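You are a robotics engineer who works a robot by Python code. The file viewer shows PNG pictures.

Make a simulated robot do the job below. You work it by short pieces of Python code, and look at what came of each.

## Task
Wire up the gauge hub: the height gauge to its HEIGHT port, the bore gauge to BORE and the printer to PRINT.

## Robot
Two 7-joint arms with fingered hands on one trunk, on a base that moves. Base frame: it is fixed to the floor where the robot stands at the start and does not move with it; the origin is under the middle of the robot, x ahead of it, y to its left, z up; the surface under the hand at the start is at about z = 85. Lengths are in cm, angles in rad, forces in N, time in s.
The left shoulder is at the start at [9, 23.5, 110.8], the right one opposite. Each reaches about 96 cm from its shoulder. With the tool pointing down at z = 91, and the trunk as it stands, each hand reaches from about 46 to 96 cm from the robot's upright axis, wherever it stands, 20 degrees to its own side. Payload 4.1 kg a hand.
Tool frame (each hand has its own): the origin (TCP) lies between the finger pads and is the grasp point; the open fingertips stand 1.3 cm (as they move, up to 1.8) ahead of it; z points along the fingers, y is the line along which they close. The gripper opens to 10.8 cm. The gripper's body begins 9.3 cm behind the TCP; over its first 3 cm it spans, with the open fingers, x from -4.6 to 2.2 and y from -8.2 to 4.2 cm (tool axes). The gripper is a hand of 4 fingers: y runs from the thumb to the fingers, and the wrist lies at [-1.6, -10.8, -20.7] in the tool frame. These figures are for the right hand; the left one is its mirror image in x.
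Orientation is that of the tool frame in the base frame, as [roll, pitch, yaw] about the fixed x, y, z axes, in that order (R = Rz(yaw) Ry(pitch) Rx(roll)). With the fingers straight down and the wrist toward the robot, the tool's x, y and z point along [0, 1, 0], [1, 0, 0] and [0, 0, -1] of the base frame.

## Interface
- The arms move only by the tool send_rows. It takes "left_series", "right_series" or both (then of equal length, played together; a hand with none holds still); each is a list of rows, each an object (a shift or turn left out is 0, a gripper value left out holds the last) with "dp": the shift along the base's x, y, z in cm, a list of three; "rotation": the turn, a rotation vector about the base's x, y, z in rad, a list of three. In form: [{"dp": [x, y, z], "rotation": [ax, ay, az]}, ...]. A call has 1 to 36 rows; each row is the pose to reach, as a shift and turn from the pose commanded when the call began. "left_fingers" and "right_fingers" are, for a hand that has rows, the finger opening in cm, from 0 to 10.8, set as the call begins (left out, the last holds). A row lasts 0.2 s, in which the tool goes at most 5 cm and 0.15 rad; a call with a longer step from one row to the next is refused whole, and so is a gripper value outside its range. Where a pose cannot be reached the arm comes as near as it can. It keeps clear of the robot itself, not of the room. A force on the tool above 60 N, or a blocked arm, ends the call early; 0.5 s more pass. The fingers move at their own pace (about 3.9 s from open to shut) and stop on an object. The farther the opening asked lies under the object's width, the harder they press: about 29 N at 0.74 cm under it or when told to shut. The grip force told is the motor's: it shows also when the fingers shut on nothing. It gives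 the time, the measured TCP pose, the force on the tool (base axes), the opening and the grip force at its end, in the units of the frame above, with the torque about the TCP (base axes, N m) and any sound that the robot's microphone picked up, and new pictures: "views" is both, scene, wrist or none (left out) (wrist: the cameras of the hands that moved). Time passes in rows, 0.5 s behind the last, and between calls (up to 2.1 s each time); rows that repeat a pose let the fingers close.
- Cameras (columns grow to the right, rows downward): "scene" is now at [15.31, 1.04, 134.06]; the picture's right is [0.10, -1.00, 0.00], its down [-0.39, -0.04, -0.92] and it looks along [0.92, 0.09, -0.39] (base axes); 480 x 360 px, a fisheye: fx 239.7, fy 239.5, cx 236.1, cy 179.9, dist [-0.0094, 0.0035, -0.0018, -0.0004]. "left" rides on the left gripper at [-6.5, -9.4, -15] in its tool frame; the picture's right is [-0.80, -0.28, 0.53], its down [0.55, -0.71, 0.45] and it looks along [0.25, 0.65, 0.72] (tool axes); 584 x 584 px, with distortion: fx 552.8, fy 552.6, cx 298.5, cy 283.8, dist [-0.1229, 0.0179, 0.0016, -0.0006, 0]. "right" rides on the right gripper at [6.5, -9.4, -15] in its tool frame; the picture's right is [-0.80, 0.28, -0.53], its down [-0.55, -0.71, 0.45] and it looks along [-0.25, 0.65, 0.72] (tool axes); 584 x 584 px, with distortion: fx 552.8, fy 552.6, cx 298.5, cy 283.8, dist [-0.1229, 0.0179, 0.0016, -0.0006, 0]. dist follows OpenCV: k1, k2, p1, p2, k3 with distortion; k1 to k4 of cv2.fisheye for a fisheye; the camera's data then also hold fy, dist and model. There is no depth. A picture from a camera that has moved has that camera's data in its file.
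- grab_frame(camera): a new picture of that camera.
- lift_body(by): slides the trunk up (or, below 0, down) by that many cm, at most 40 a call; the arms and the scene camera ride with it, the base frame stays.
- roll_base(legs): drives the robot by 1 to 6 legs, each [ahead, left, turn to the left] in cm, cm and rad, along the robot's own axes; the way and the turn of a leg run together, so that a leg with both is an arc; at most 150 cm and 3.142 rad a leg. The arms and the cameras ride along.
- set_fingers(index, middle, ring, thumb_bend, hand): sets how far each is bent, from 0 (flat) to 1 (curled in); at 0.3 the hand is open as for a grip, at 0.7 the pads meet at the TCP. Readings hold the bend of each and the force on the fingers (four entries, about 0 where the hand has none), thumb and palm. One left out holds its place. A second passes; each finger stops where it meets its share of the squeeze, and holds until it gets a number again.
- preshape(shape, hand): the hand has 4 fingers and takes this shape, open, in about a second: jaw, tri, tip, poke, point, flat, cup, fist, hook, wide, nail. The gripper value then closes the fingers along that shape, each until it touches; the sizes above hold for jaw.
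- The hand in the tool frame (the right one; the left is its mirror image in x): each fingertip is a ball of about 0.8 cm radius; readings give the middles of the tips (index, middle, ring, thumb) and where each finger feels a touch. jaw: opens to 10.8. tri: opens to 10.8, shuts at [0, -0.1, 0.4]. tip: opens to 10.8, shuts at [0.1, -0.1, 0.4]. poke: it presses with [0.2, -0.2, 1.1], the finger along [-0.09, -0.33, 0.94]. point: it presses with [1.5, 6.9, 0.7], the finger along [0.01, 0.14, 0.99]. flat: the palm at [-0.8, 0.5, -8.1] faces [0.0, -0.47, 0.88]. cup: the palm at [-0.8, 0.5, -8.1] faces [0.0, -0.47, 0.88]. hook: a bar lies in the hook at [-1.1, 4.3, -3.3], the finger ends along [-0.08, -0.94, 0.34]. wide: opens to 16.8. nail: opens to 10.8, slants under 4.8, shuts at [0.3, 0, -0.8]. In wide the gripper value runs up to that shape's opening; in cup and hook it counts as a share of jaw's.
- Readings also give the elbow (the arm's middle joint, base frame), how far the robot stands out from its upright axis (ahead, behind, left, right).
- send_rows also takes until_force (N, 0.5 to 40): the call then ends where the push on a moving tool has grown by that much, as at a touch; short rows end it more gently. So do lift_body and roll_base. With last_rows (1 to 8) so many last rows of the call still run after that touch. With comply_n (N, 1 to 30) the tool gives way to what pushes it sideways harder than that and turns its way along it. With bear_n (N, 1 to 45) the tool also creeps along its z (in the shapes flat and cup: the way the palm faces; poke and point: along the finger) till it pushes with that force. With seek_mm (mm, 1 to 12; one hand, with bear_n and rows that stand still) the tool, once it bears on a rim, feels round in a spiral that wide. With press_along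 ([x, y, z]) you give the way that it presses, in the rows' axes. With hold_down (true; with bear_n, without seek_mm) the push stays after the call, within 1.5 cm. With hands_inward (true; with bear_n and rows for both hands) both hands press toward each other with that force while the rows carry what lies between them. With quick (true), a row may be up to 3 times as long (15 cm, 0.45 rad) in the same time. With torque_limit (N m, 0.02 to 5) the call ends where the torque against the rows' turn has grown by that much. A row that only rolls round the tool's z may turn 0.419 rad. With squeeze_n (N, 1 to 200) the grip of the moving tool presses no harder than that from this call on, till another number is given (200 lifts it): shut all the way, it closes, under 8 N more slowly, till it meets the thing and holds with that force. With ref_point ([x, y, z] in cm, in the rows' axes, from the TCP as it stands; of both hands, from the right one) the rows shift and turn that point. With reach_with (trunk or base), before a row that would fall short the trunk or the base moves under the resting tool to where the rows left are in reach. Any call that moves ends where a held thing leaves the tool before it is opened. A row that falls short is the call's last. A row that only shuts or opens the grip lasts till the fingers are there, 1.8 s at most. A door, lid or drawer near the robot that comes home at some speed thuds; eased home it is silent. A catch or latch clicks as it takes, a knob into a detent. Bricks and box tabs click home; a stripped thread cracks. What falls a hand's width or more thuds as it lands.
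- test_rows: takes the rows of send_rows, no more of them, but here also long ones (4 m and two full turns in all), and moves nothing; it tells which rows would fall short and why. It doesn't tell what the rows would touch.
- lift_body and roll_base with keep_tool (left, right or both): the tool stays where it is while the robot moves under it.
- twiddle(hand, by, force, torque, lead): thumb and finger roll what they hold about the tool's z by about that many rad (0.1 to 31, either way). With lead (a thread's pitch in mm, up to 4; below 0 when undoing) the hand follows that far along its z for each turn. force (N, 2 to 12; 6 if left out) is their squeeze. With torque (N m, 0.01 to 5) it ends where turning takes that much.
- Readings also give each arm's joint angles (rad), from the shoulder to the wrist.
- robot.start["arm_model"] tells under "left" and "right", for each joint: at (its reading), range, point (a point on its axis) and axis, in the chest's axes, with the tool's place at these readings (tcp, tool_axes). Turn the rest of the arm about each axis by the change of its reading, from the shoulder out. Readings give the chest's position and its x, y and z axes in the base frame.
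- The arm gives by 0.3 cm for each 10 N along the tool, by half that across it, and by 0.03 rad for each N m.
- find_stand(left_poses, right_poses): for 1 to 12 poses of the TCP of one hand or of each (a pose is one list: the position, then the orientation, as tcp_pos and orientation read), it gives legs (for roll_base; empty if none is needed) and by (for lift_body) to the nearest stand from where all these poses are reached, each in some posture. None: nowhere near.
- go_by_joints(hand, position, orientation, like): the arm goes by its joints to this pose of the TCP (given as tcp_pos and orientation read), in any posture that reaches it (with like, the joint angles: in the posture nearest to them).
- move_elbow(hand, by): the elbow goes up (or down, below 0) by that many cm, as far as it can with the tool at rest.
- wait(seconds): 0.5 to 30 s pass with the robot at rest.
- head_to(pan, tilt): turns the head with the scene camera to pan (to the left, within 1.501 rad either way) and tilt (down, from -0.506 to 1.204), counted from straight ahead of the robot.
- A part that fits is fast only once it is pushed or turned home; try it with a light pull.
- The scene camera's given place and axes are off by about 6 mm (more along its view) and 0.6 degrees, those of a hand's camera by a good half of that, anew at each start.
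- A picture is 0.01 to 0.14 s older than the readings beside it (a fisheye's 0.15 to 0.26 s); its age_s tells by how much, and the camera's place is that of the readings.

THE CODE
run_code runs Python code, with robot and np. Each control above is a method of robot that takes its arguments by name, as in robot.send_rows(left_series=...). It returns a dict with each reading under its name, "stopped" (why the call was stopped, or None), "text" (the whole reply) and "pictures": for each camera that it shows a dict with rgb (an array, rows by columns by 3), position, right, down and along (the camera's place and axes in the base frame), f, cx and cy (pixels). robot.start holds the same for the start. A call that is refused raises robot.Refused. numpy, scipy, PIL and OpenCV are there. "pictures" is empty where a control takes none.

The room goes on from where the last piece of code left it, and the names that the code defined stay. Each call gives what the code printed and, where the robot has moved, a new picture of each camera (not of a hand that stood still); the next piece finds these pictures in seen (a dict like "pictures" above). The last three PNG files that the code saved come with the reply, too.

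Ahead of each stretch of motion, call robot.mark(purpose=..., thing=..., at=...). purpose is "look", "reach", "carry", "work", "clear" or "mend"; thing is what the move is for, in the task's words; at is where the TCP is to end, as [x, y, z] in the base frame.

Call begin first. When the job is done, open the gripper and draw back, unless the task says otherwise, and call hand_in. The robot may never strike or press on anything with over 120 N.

Request:
begin()

```text
The code runs in /workdir/runs/start0.
time_s: 0.0
left_tcp_pos: [58.39, 33.95, 117.47]
left_orientation: [-3.141, 0.0, 1.57]
left_contact_force: [-0.6, 0.5, 0.0]
left_moment: [0.03, -0.02, 0.0]
left_grip_width: 10.79
left_grasp_force: 0.1
left_shape: jaw
left_bend: [0.3, 0.3, 0.3, 0.3]
left_finger forces: [0.1, 0.0, 0.0, 0.1, 0.1, 0.0]
left_fingertips: [[-0.91, 6.12, 0.44], [1.01, 6.21, 0.42], [2.75, 6.15, -0.01], [0.72, -6.1, 0.13]]
left_joint angles: [1.154, 1.159, -0.22, 2.051, 1.328, -1.995, 0.888]
left_elbow: [33.49, 52.99, 112.03]
right_tcp_pos: [51.61, -10.16, 110.62]
right_orientation: [-3.141, 0.002, 1.569]
right_contact_force: [0.0, -0.4, 0.0]
right_moment: [0.0, 0.0, 0.01]
right_grip_width: 10.79
right_grasp_force: 0.1
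right_shape: jaw
right_bend: [0.3, 0.3, 0.3, 0.3]
right_finger forces: [0.0, 0.0, 0.0, 0.0, 0.1, 0.1]
right_fingertips: [[0.83, 6.14, 0.38], [-0.95, 6.22, 0.34], [-2.86, 6.19, -0.01], [-0.68, -6.06, 0.24]]
right_joint angles: [1.639, 0.998, -0.85, 1.997, -1.773, 1.799, -1.859]
right_elbow: [39.86, -43.85, 122.51]
trunk travel left (down, up): [-60.3, 33.7]
robot x, y, heading: [-0.02, -0.24, -0.002]
stands out: [66.5, 28.9, 61.6, 51.2]
chest position: [0.43, 0.04, 109.51]
chest axes: [[1.0, 0.0, -0.004], [0.0, 1.0, -0.0007], [0.004, 0.0007, 1.0]]
head pan, tilt: [0.098, 0.396]
at 0 s; pictures: scene, right, left
```

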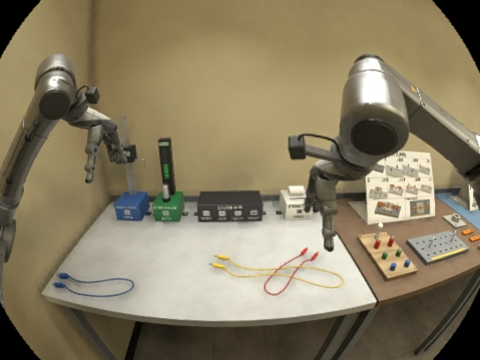

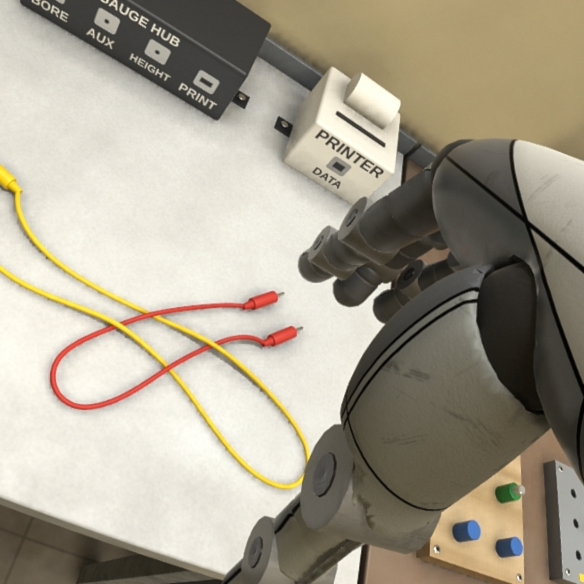

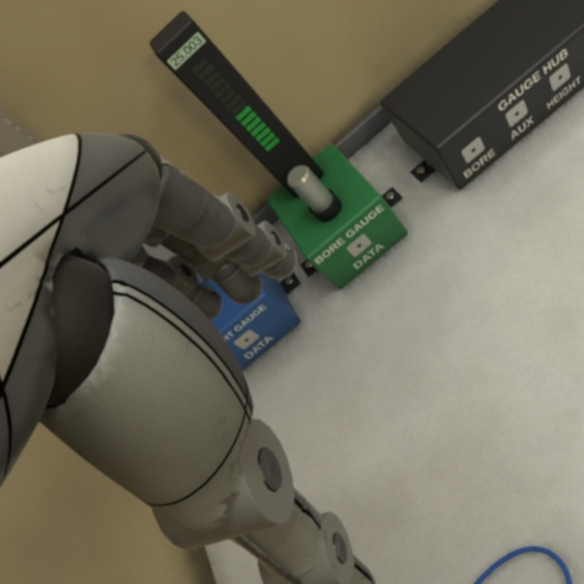

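```python
from PIL import Image
import cv2, os
print(os.getcwd())
print(robot.start.keys())
for k,p in robot.start['pictures'].items():
    print(k,{a:(b if a!='rgb' else b.shape) for a,b in p.items()})
def up(rgb,box,s,name):
    x0,y0,x1,y1=box
    im=cv2.resize(np.ascontiguousarray(rgb[y0:y1,x0:x1]),None,fx=s,fy=s,interpolation=cv2.INTER_CUBIC)
    Image.fromarray(im).save(name)
P0=robot.start['pictures']
up(P0['scene']['rgb'],(30,110,390,340),4,'a.png')
up(P0['right']['rgb'],(0,0,584,584),2,'b.png')
up(P0['left']['rgb'],(0,0,584,584),2,'c.png')
print(robot.start['arm_model'])
print([m for m in dir(robot) if not m.startswith('_')])
```

```text
/workdir/runs/start0
dict_keys(['stopped', 'text', 'time_s', 'left_tcp_pos', 'left_orientation', 'left_contact_force', 'left_moment', 'left_grip_width', 'left_grasp_force', 'left_shape', 'left_bend', 'left_finger forces', 'left_fingertips', 'left_joint angles', 'left_elbow', 'right_tcp_pos', 'right_orientation', 'right_contact_force', 'right_moment', 'right_grip_width', 'right_grasp_force', 'right_shape', 'right_bend', 'right_finger forces', 'right_fingertips', 'right_joint angles', 'right_elbow', 'trunk travel left (down, up)', 'robot x, y, heading', 'stands out', 'chest position', 'chest axes', 'head pan, tilt', 'pictures', 'arm_model'])
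scene {'position': array([ 15.31,   1.04, 134.06]), 'right': array([ 9.670e-02, -9.953e-01,  3.000e-04]), 'down': array([-0.3873, -0.0379, -0.9212]), 'along': array([ 0.9169,  0.089 , -0.3892]), 'f': 239.7, 'cx': 236.1, 'cy': 179.9, 'fy': 239.5, 'dist': array([-0.0094,  0.0035, -0.0018, -0.0004]), 'model': 'fisheye', 'age_s': 0.209, 'rgb': (360, 480, 3)}
right {'position': array([ 42.34,  -3.62, 125.66]), 'right': array([ 0.2837, -0.7961,  0.5346]), 'down': array([-0.7051, -0.5509, -0.4465]), 'along': array([ 0.65  , -0.2502, -0.7176]), 'f': 552.8, 'cx': 298.5, 'cy': 283.8, 'fy': 552.6, 'dist': array([-0.1229,  0.0179,  0.0016, -0.0006,  0.    ]), 'model': 'radial', 'age_s': 0.104, 'rgb': (584, 584, 3)}
left {'position': array([ 48.97,  27.26, 132.7 ]), 'right': array([-0.2832, -0.7985, -0.5313]), 'down': array([-0.7065,  0.5483, -0.4476]), 'along': array([ 0.6487,  0.2486, -0.7194]), 'f': 552.8, 'cx': 298.5, 'cy': 283.8, 'fy': 552.6, 'dist': array([-0.1229,  0.0179,  0.0016, -0.0006,  0.    ]), 'model': 'radial', 'age_s': 0.117, 'rgb': (584, 584, 3)}
{'left': {'at': [1.15436, 1.15872, -0.22061, 2.05094, 1.32872, -1.99543, 0.88925], 'range': [[-1.15192, 2.96706], [-0.40143, 2.56563], [-2.56563, 2.56563], [0.03491, 2.51327], [-2.86234, 2.86234], [-2.00713, 2.00713], [-3.00197, 3.00197]], 'point': [[6.56, 16.49, 0.07], [8.54, 23.46, 1.32], [15.41, 32.67, 1.02], [33.14, 52.94, 2.69], [37.78, 47.15, 10.84], [46.42, 35.35, 29.08], [49.76, 35.36, 24.71]], 'axis': [[0.0012, -0.9551, -0.2962], [0.401, -0.2709, 0.8751], [-0.5977, -0.8013, 0.0258], [0.5896, -0.4612, -0.6631], [-0.2057, 0.7081, -0.6755], [-0.6169, -0.6297, -0.4722], [-0.6074, -0.0006, 0.7944]], 'slides': [False, False, False, False, False, False, False], 'tcp': [57.38, 33.75, 8.46], 'tool_axes': [[0.0, 1.0, 0.0007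], [1.0, 0.0, 0.007], [0.007, 0.0007, -1.0]]}, 'right': {'at': [1.63869, 0.99763, -0.8505, 1.99666, -1.77256, 1.79978, -1.85808], 'range': [[-1.15192, 2.96706], [-0.40143, 2.56563], [-2.56563, 2.56563], [0.03491, 2.51327], [-2.86234, 2.86234], [-2.00713, 2.00713], [-3.00197, 3.00197]], 'point': [[6.56, -16.65, 0.04], [8.72, -23.32, 2.27], [17.49, -30.19, 5.05], [39.33, -43.86, 13.09], [42.94, -34.73, 18.1], [39.79, -11.92, 22.12], [43.13, -11.91, 17.75]], 'axis': [[-0.0012, -0.9556, 0.2948], [0.0716, -0.2942, -0.9531], [0.7636, -0.5985, 0.2421], [-0.4771, -0.2704, 0.8362], [0.0807, 0.934, 0.348], [-0.7618, 0.283, -0.5827], [0.6076, 0.0003, -0.7942]], 'slides': [False, False, False, False, False, False, False], 'tcp': [50.76, -10.29, 1.5], 'tool_axes': [[-0.0005, 1.0, 0.0], [1.0, 0.0005, 0.0073], [0.0073, 0.0, -1.0]]}}
['Refused', 'start']
at 0 s; pictures: a.png, b.png, c.png
```

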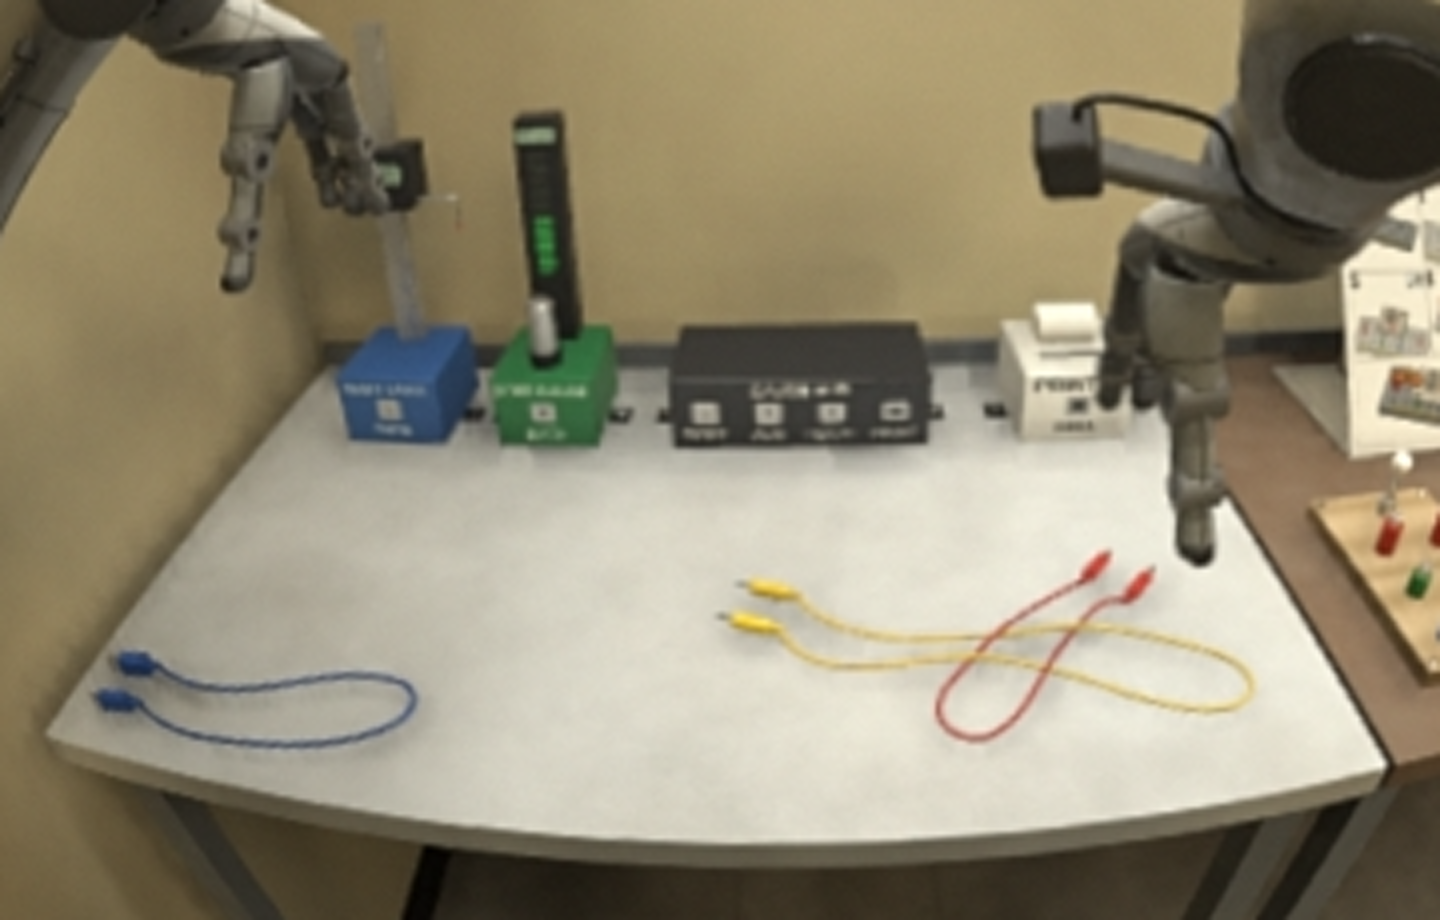

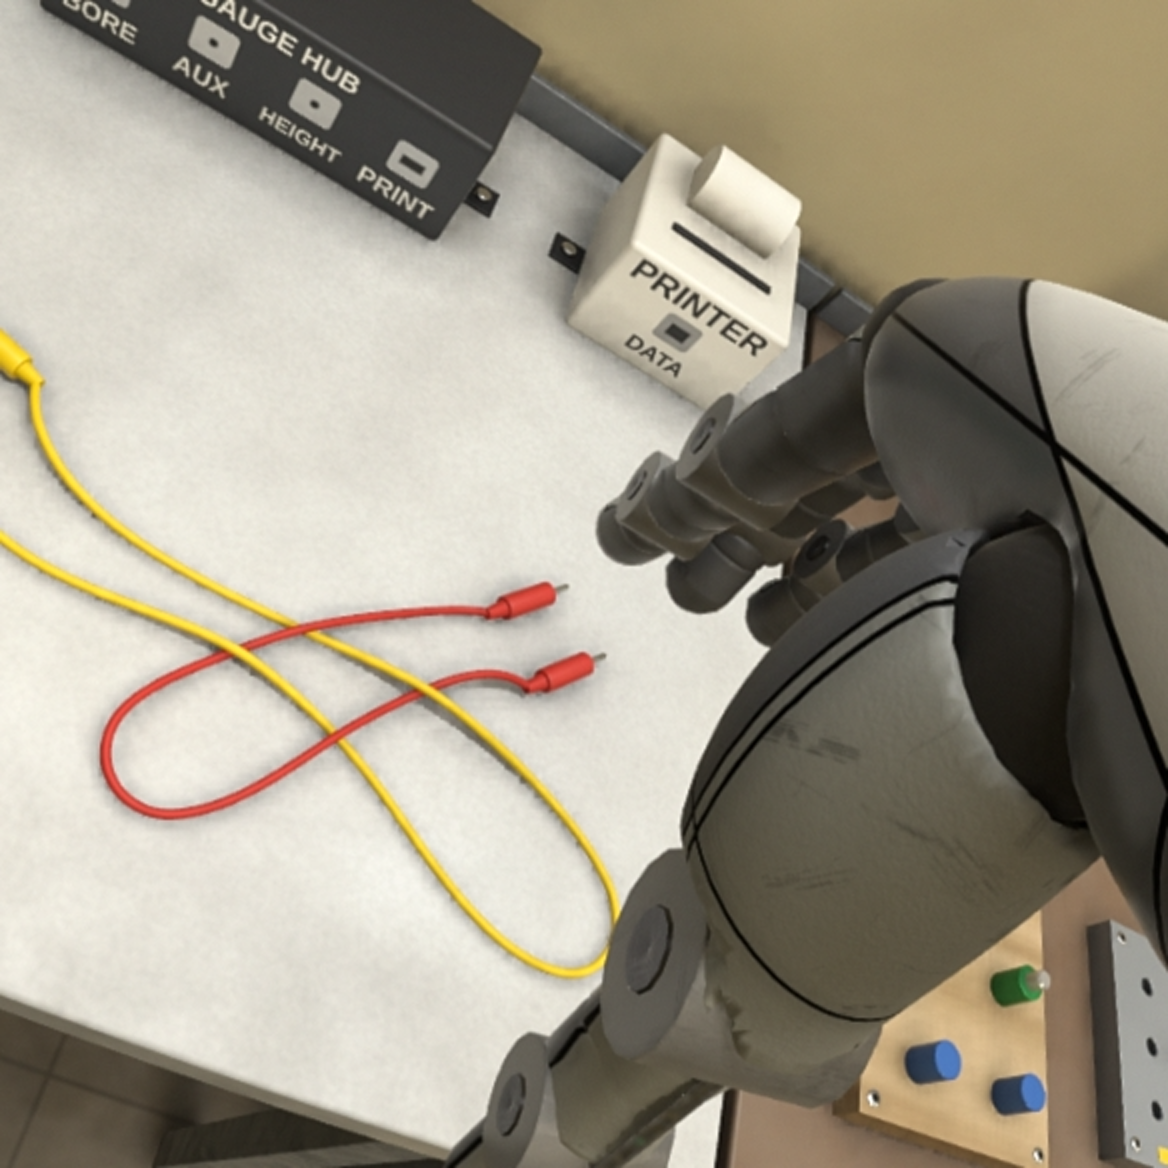

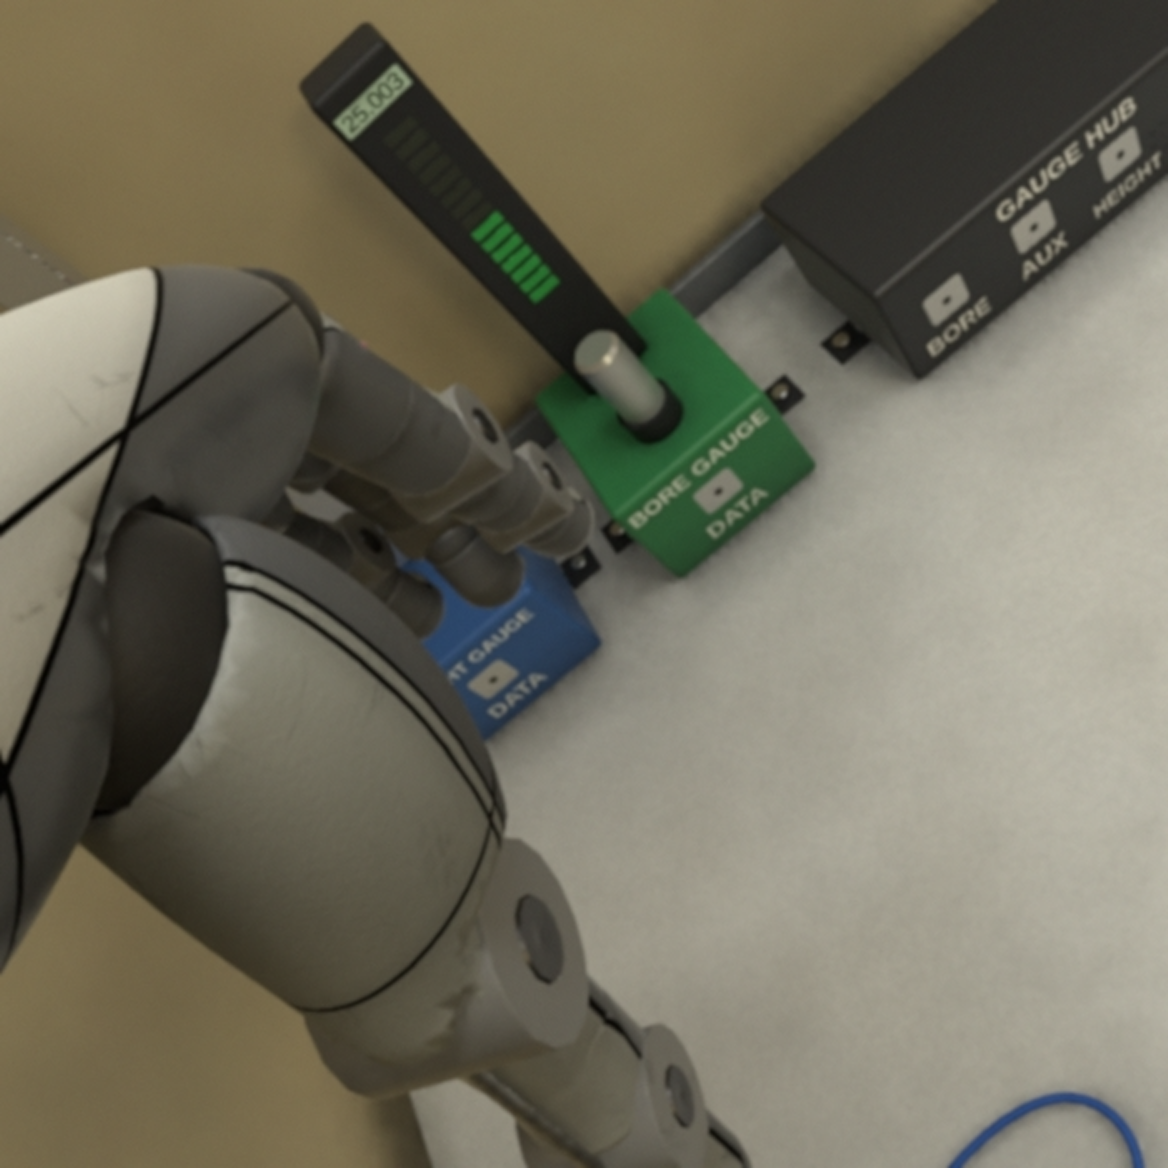

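```python
from scipy.spatial.transform import Rotation as Rot
from scipy.optimize import least_squares
np.set_printoptions(precision=3,suppress=True,linewidth=160)
def Kof(p): return np.array([[p['f'],0,p['cx']],[0,p.get('fy',p['f']),p['cy']],[0,0,1.]])
def Rof(p): return np.stack([p['right'],p['down'],p['along']],1)
def ray(p,uv):
    uv=np.array(uv,float).reshape(-1,1,2)
    if p['model']=='fisheye': n=cv2.fisheye.undistortPoints(uv,Kof(p),np.array(p['dist'],float))
    else: n=cv2.undistortPointsIter(uv,Kof(p),np.array(p['dist'],float),None,None,(3,50,1e-9))
    n=n.reshape(-1,2); d=np.c_[n,np.ones(len(n))]@Rof(p).T
    return (d/np.linalg.norm(d,axis=1,keepdims=True)).squeeze()
def proj(p,X):
    X=(np.array(X,float).reshape(-1,3)-p['position'])@Rof(p)
    if p['model']=='fisheye': u,_=cv2.fisheye.projectPoints(X.reshape(-1,1,3),np.zeros(3),np.zeros(3),Kof(p),np.array(p['dist'],float))
    else: u,_=cv2.projectPoints(X.reshape(-1,1,3),np.zeros(3),np.zeros(3),Kof(p),np.array(p['dist'],float))
    return u.reshape(-1,2).squeeze()
def onz(p,uv,z):
    d=ray(p,uv); o=np.array(p['position']); 
    return o+d*((z-o[2])/d[...,2])[...,None]
def onx(p,uv,x):
    d=ray(p,uv); o=np.array(p['position']); 
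    return o+d*((x-o[0])/d[...,0])[...,None]
def tri(obs):
    A=np.zeros((3,3));b=np.zeros(3)
    for p,uv in obs:
        d=ray(p,uv);M=np.eye(3)-np.outer(d,d);A+=M;b+=M@p['position']
    X=np.linalg.solve(A,b)
    return X,[np.round(proj(p,X)-uv,1) for p,uv in obs]
def grab(cam,n=6):
    ps=[]
    for i in range(n):
        r=robot.grab_frame(camera=cam); ps.append(r['pictures'][cam])
    p=dict(ps[-1]); p['rgb']=np.mean([q['rgb'].astype(float) for q in ps],0).round().astype(np.uint8)
    p['r']={k:v for k,v in r.items() if k!='pictures'}
    return p
S0=grab('scene');R0=grab('right');L0=grab('left')
print(S0['r'])
up(S0['rgb'],(40,260,140,305),12,'a.png')
up(R0['rgb'],(0,0,400,220),4,'b.png')
up(L0['rgb'],(200,40,584,380),4,'c.png')
```

```text
{'stopped': None, 'text': 'taken', 'taken': ''}
at 0 s; pictures: a.png, b.png, c.png
```

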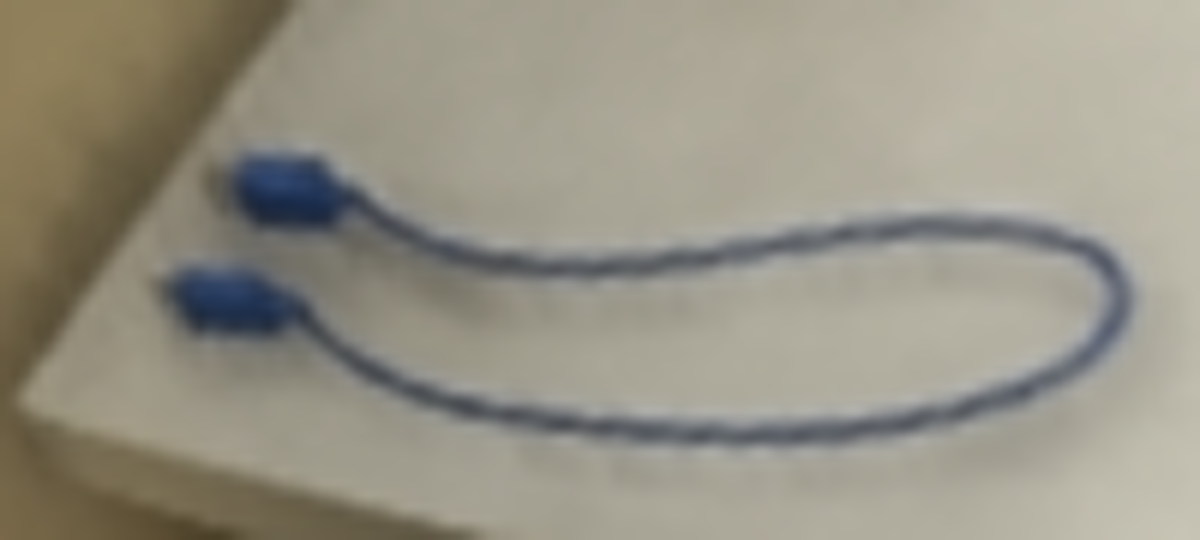

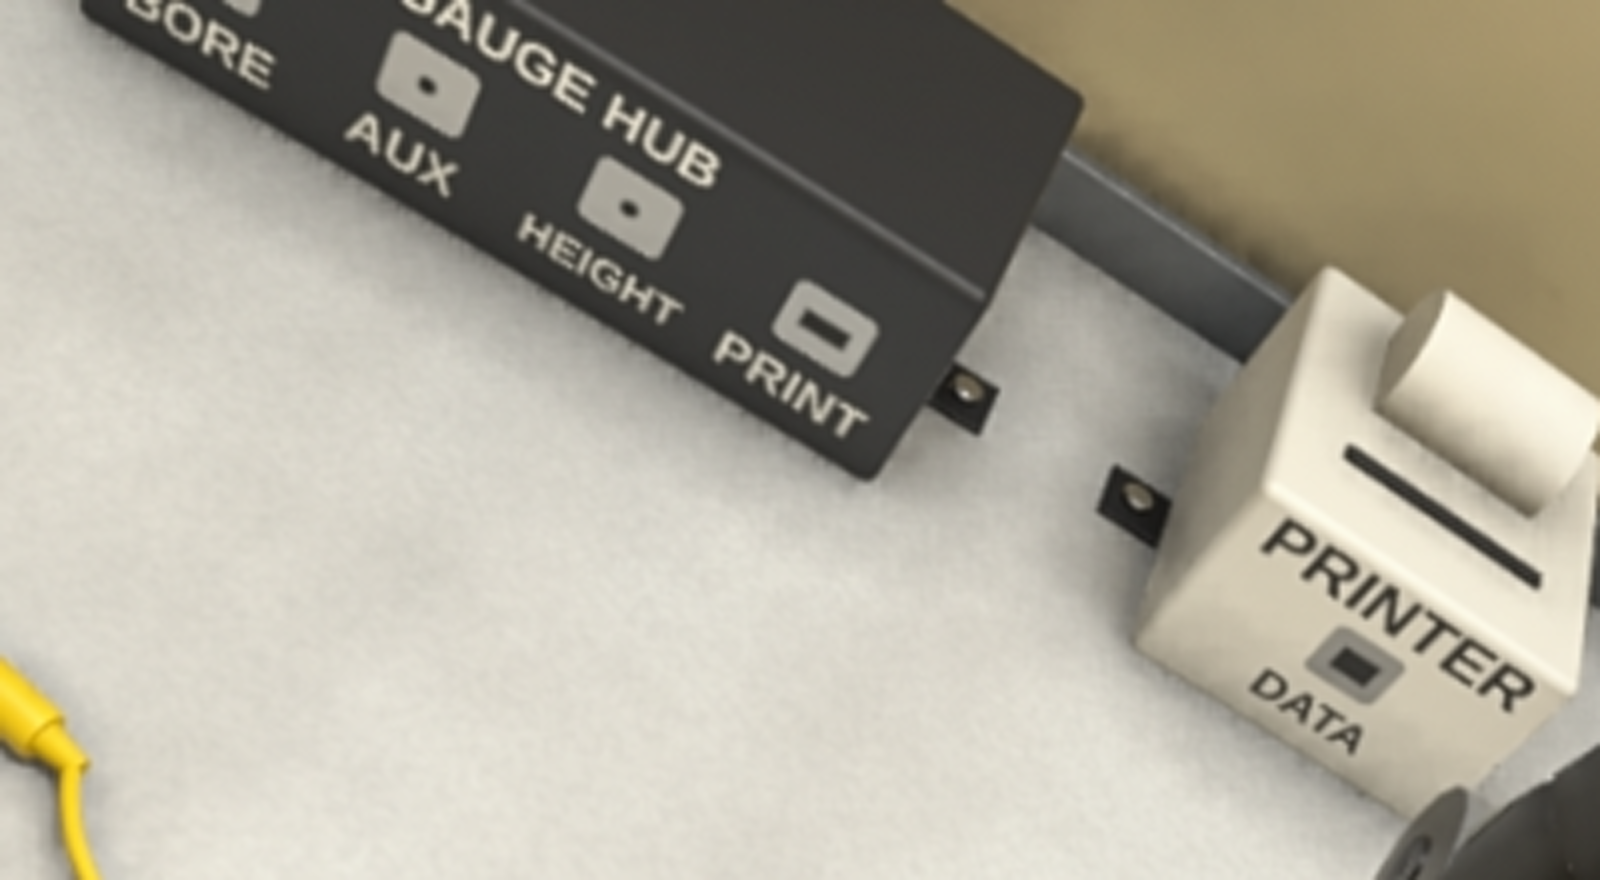

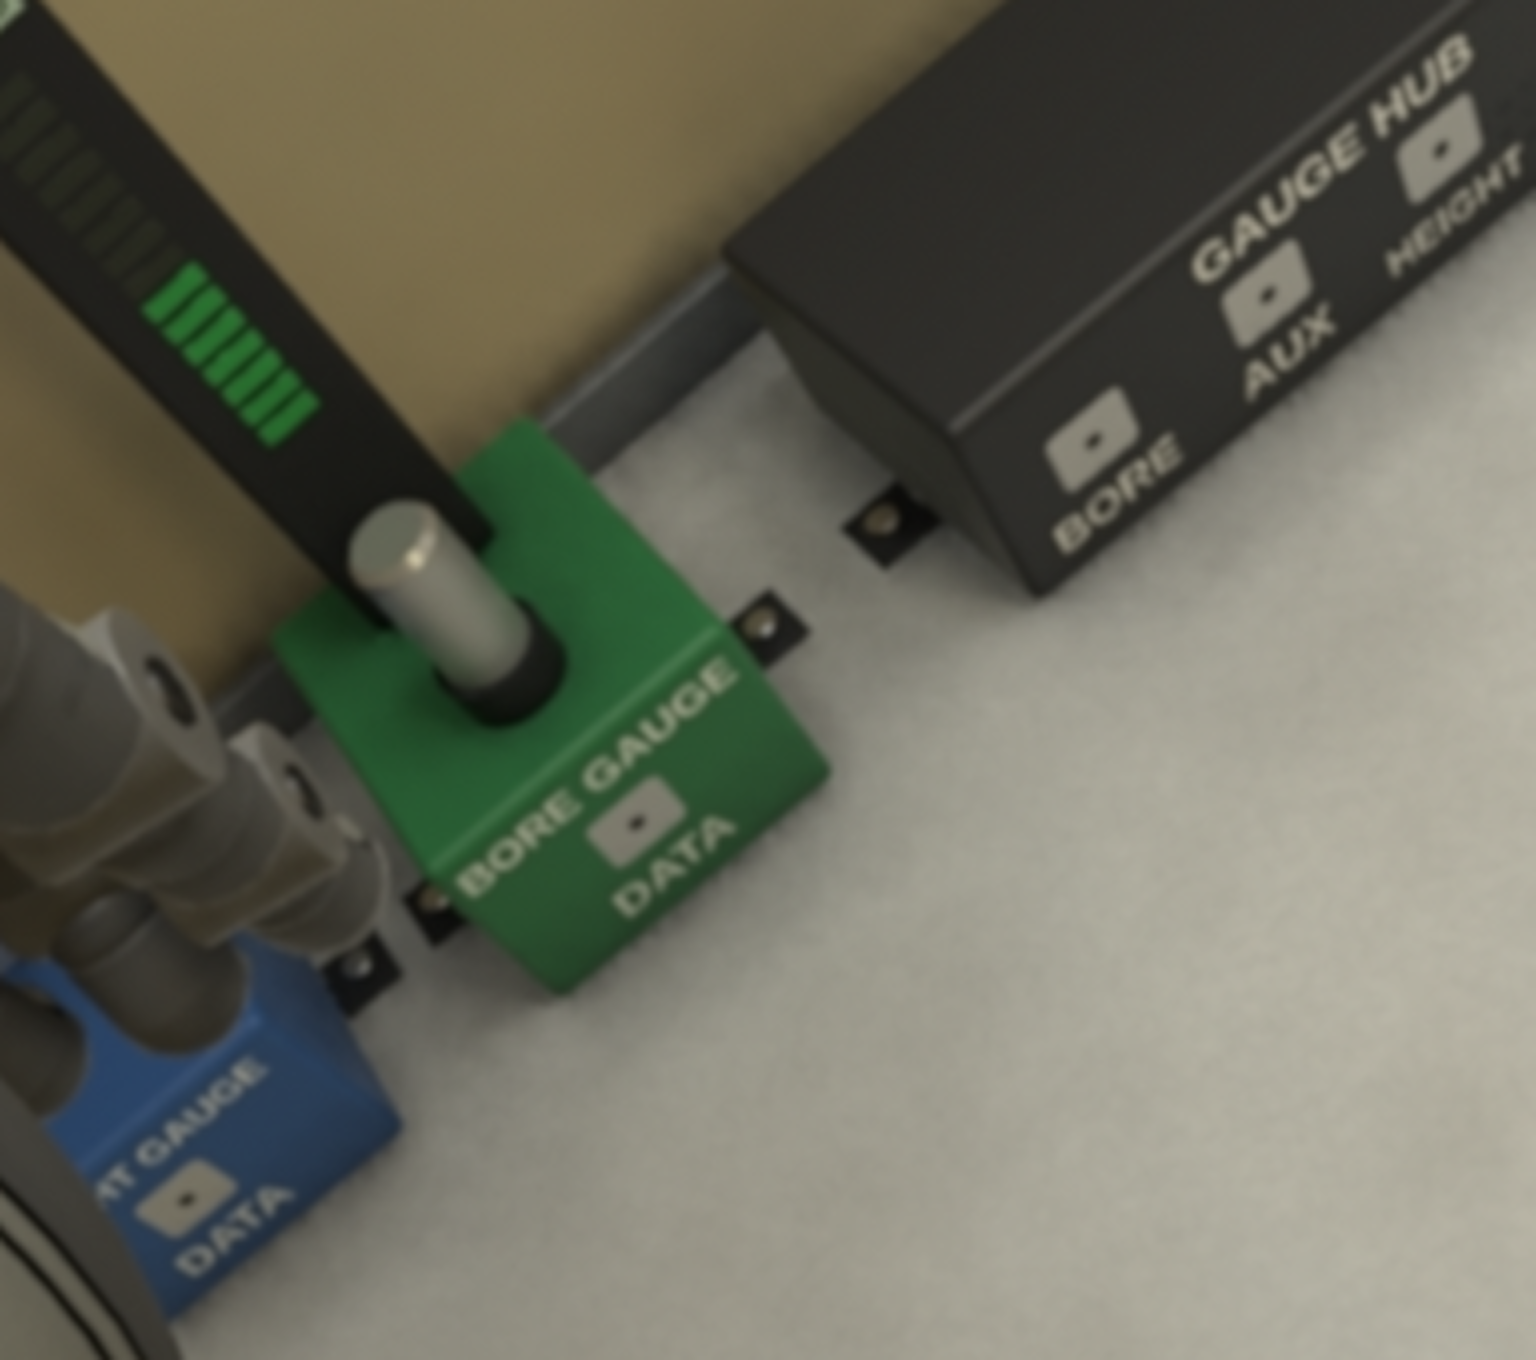

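```python
def U(box,s,u,v): return np.array([box[0]+(u+.5)/s-.5, box[1]+(v+.5)/s-.5])
rb=lambda u,v:U((0,0),4,u,v); lb=lambda u,v:U((200,40),4,u,v); sb=lambda u,v:U((30,110),4,u,v)
obs0={
'AUX':[(R0,rb(427,85)),(L0,lb(1267,295)),(S0,sb(768,412))],
'HEIGHT':[(R0,rb(630,208)),(L0,lb(1441,149)),(S0,sb(831,412))],
'PRINT':[(R0,rb(824,329)),(S0,sb(895,410))],
'PRN':[(R0,rb(1354,666)),(S0,sb(1078,406))],
'BORE':[(L0,lb(1093,440)),(S0,sb(705,412))],
'BG':[(L0,lb(637,822)),(S0,sb(543,412))],
'HG':[(L0,lb(186,1199)),(S0,sb(389,409))],
'hubBL':[(L0,lb(1040,598)),(R0,rb(82,12)),(S0,sb(675,446))],
}
for k,o in obs0.items():
    print(k,*tri(o)); 
    if len(o)==3: print('   ',*tri(o[:2]))
r2=lambda u,v:U((0,0),2,u,v)
for n,uv in [('red1 tip',(568,586)),('red1 front',(551,592)),('red1 back',(505,607)),('red1 relief',(486,612)),('red2 tip',(606,656)),('red2 front',(590,662)),('red2 back',(545,679)),('red2 relief',(526,686))]:
    print(n,onz(R0,r2(*uv),85.7))
for n,uv in [('y1 tip',(738,583)),('y1 front',(750,585)),('y1 back',(788,592)),('y2 tip',(718,617)),('y2 front',(731,619)),('y2 back',(768,626)),('r1',(1097,565)),('r2',(1140,583)),('b1 f',(118,661)),('b1 b',(150,664)),('b2 f',(100,699)),('b2 b',(132,702))]:
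    print(n,onz(S0,sb(*uv),85.7))
for n,uv in [('corner fl',(48,735)),('corner fr',(1386,765)),('back l',(335,366)),('front mid',(720,843))]:
    print(n,onz(S0,sb(*uv),85))
def ortho(p,x0,x1,y0,y1,z,s):
    xs=np.arange(x1,x0,-1/s); ys=np.arange(y1,y0,-1/s)
    X,Y=np.meshgrid(xs,ys,indexing='ij')
    P=np.stack([X,Y,np.full_like(X,z)],-1).reshape(-1,3)
    uv=proj(p,P).reshape(X.shape+(2,)).astype(np.float32)
    return cv2.remap(p['rgb'],uv[...,0],uv[...,1],cv2.INTER_CUBIC)
Image.fromarray(ortho(S0,35,105,-45,70,85.2,12)).save('a.png')
Image.fromarray(ortho(R0,35,105,-45,70,85.2,12)).save('b.png')
up(R0['rgb'],(30,270,330,430),5,'c.png')
```

```text
AUX [90.82  13.456 88.674] [array([-0.3, -2.2]), array([-0.2,  2.5]), array([ 0.8, -0.1])]
    [90.983 13.31  88.557] [array([ 1.3, -1. ]), array([0.4, 1.6])]
HEIGHT [91.521  7.638 88.703] [array([-0.6, -1.8]), array([-0.2,  2.8]), array([ 0.9, -0.3])]
    [91.687  7.461 88.635] [array([ 1.3, -1. ]), array([0.4, 1.6])]
PRINT [93.201  1.935 87.992] [array([-0.5, -1.5]), array([0.3, 0.3])]
PRN [ 95.587 -15.799  87.862] [array([-0.7, -0.5]), array([ 0.2, -0. ])]
BORE [89.744 19.311 89.075] [array([-0.2,  2.2]), array([ 0.4, -0.4])]
BG [87.831 34.621 88.965] [array([-0.5,  2.5]), array([ 0.6, -0.4])]
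HG [86.036 50.824 88.703] [array([-0.8,  2. ]), array([ 0.6, -0.2])]
hubBL [90.05  22.436 84.688] [array([-0.2,  2.4]), array([-0.1, -2.1]), array([0.8, 0. ])]
    [90.184 22.308 84.573] [array([0.5, 1.6]), array([ 1.5, -1. ])]
red1 tip [ 76.456 -16.481  85.7  ]
red1 front [ 75.535 -15.805  85.7  ]
red1 back [ 73.227 -14.043  85.7  ]
red1 relief [ 72.378 -13.326  85.7  ]
red2 tip [ 74.141 -19.634  85.7  ]
red2 front [ 73.297 -18.97   85.7  ]
red2 back [ 71.032 -17.197  85.7  ]
red2 relief [ 70.131 -16.483  85.7  ]
y1 tip [69.984 13.038 85.7  ]
y1 front [69.866 12.094 85.7  ]
y1 back [69.394  9.133 85.7  ]
y2 tip [65.987 13.83  85.7  ]
y2 front [65.899 12.852 85.7  ]
y2 back [65.489 10.077 85.7  ]
r1 [ 74.006 -14.752  85.7  ]
r2 [ 71.779 -17.918  85.7  ]
b1 f [49.2   58.985 85.7  ]
b1 b [50.01  55.839 85.7  ]
b2 f [45.107 57.727 85.7  ]
b2 b [45.969 54.709 85.7  ]
corner fl [40.455 60.58  85.   ]
corner fr [ 52.347 -32.701  85.   ]
back l [99.653 67.328 85.   ]
front mid [46.744 10.261 85.   ]
at 0 s; pictures: a.png, b.png, c.png
```

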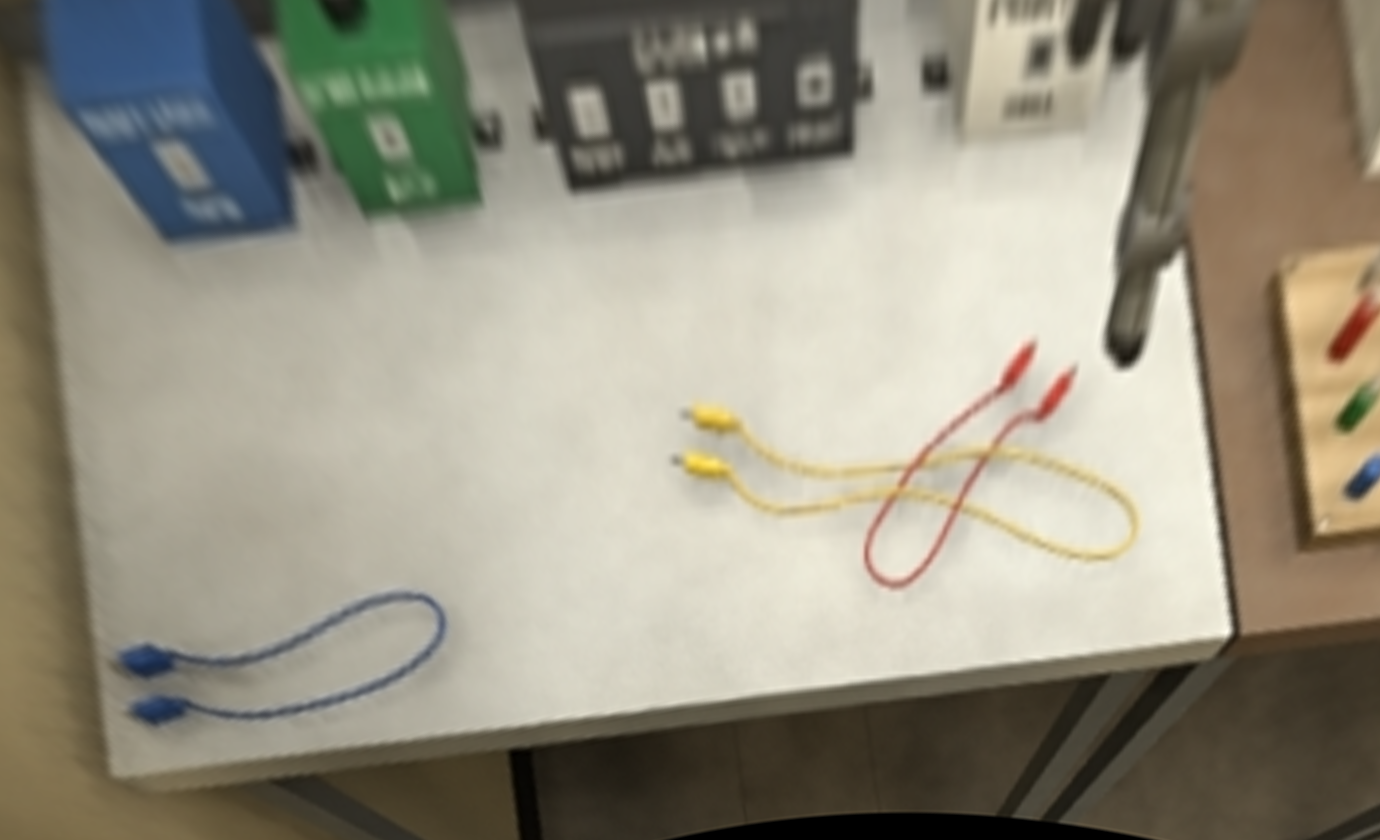

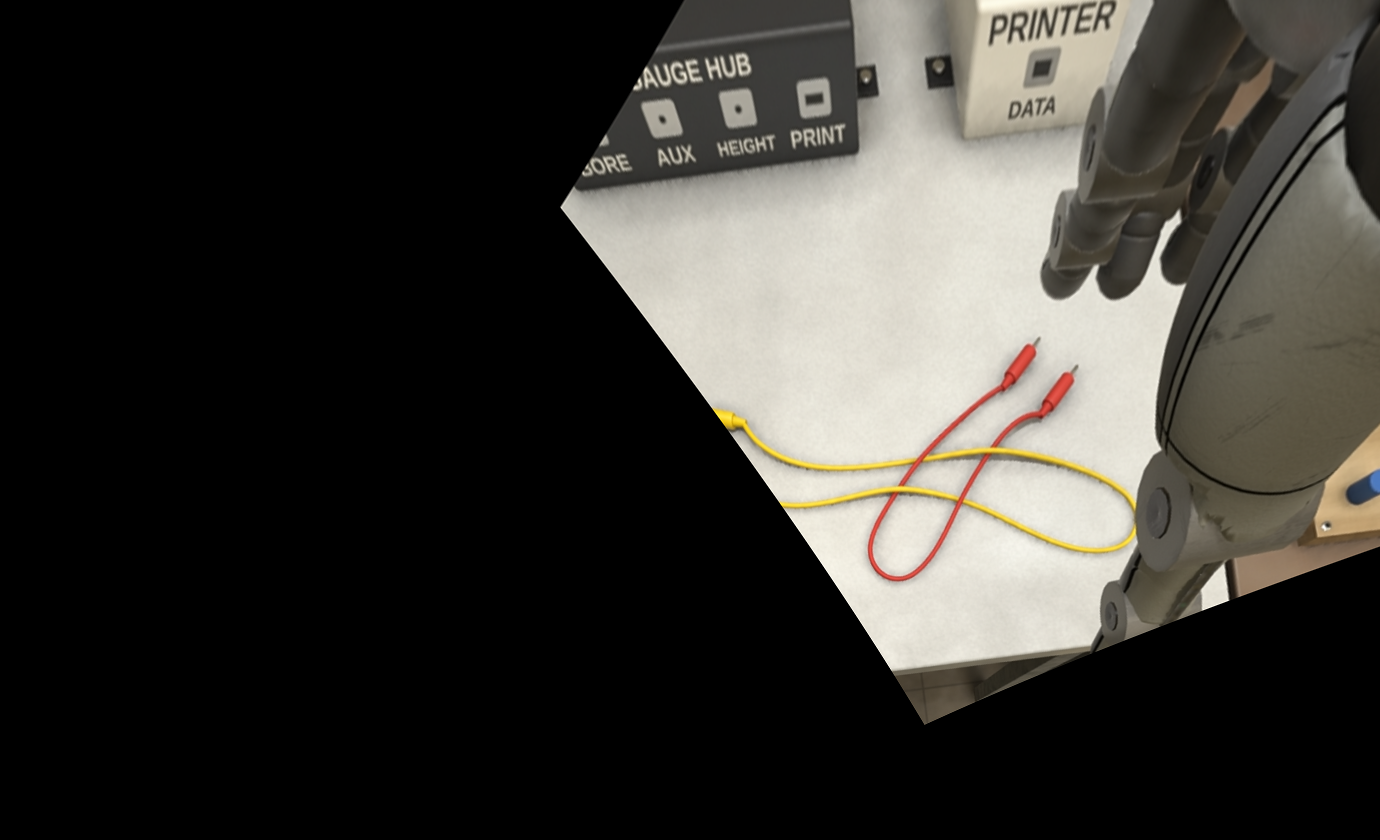

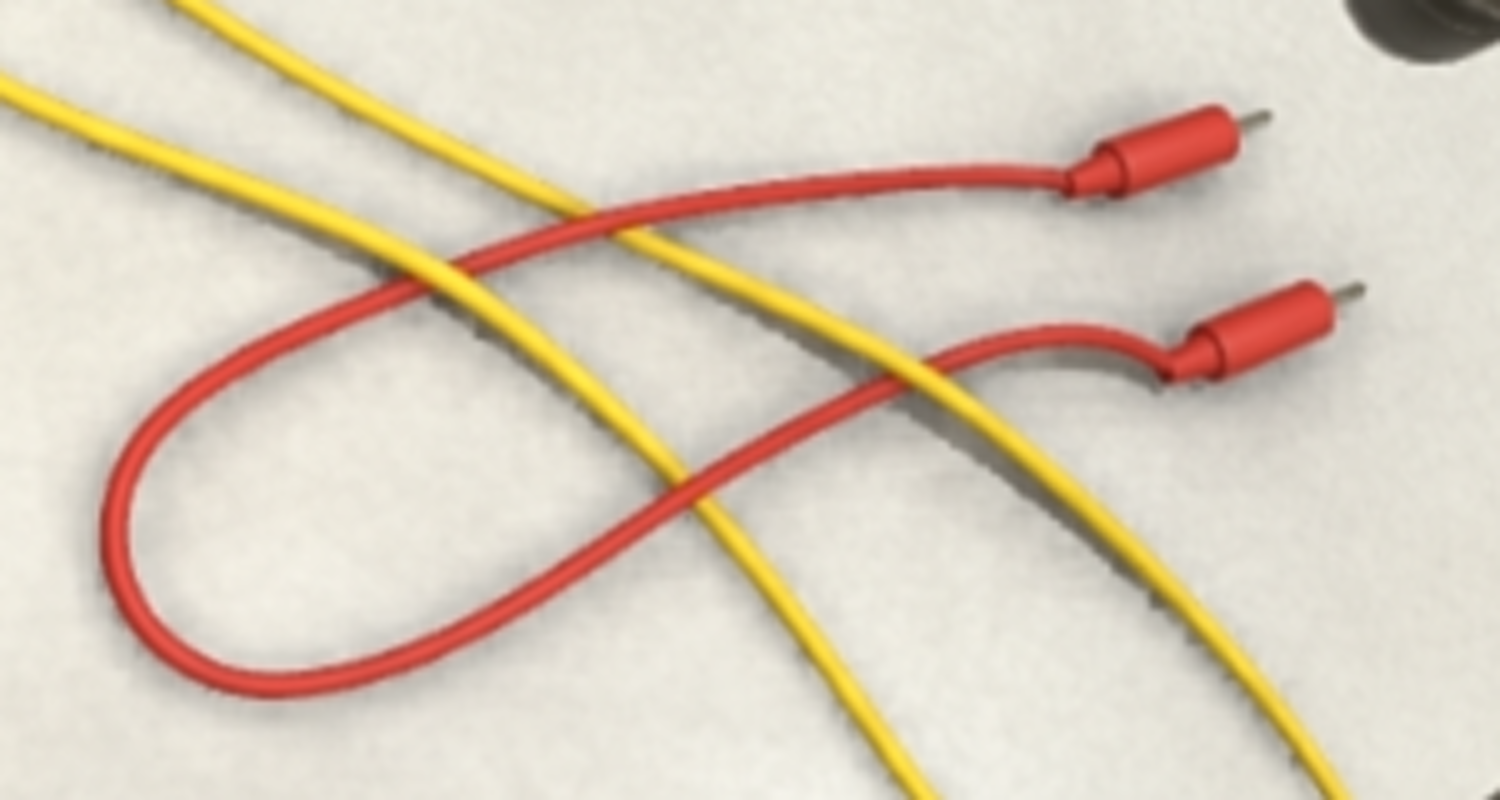

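```python
g=np.clip((S0['rgb']/255.)**0.5*255,0,255).astype(np.uint8)
up(g,(0,270,240,360),6,'a.png')
up(S0['rgb'],(60,0,200,230),5,'b.png')
def olen(pts):
    P=np.array(pts)/12.; return np.linalg.norm(np.diff(P,axis=0),axis=1).sum()
print('red',olen([(1003,388),(960,420),(920,462),(885,515),(868,550),(878,577),(900,583),(930,560),(962,500),(990,450),(1015,422),(1040,415)]))
print('yellow',olen([(742,425),(770,455),(820,472),(900,467),(990,452),(1060,465),(1120,495),(1137,525),(1120,553),(1085,556),(1020,530),(960,503),(900,491),(840,502),(790,512),(755,502),(730,472)]))
print('blue',olen([(175,660),(230,662),(290,642),(350,607),(400,593),(435,603),(443,630),(410,668),(340,700),(260,717),(185,706)]))
```

```text
red 41.01888690687233
yellow 74.19361984680467
blue 49.09275626229279
at 0 s; pictures: a.png, b.png
```

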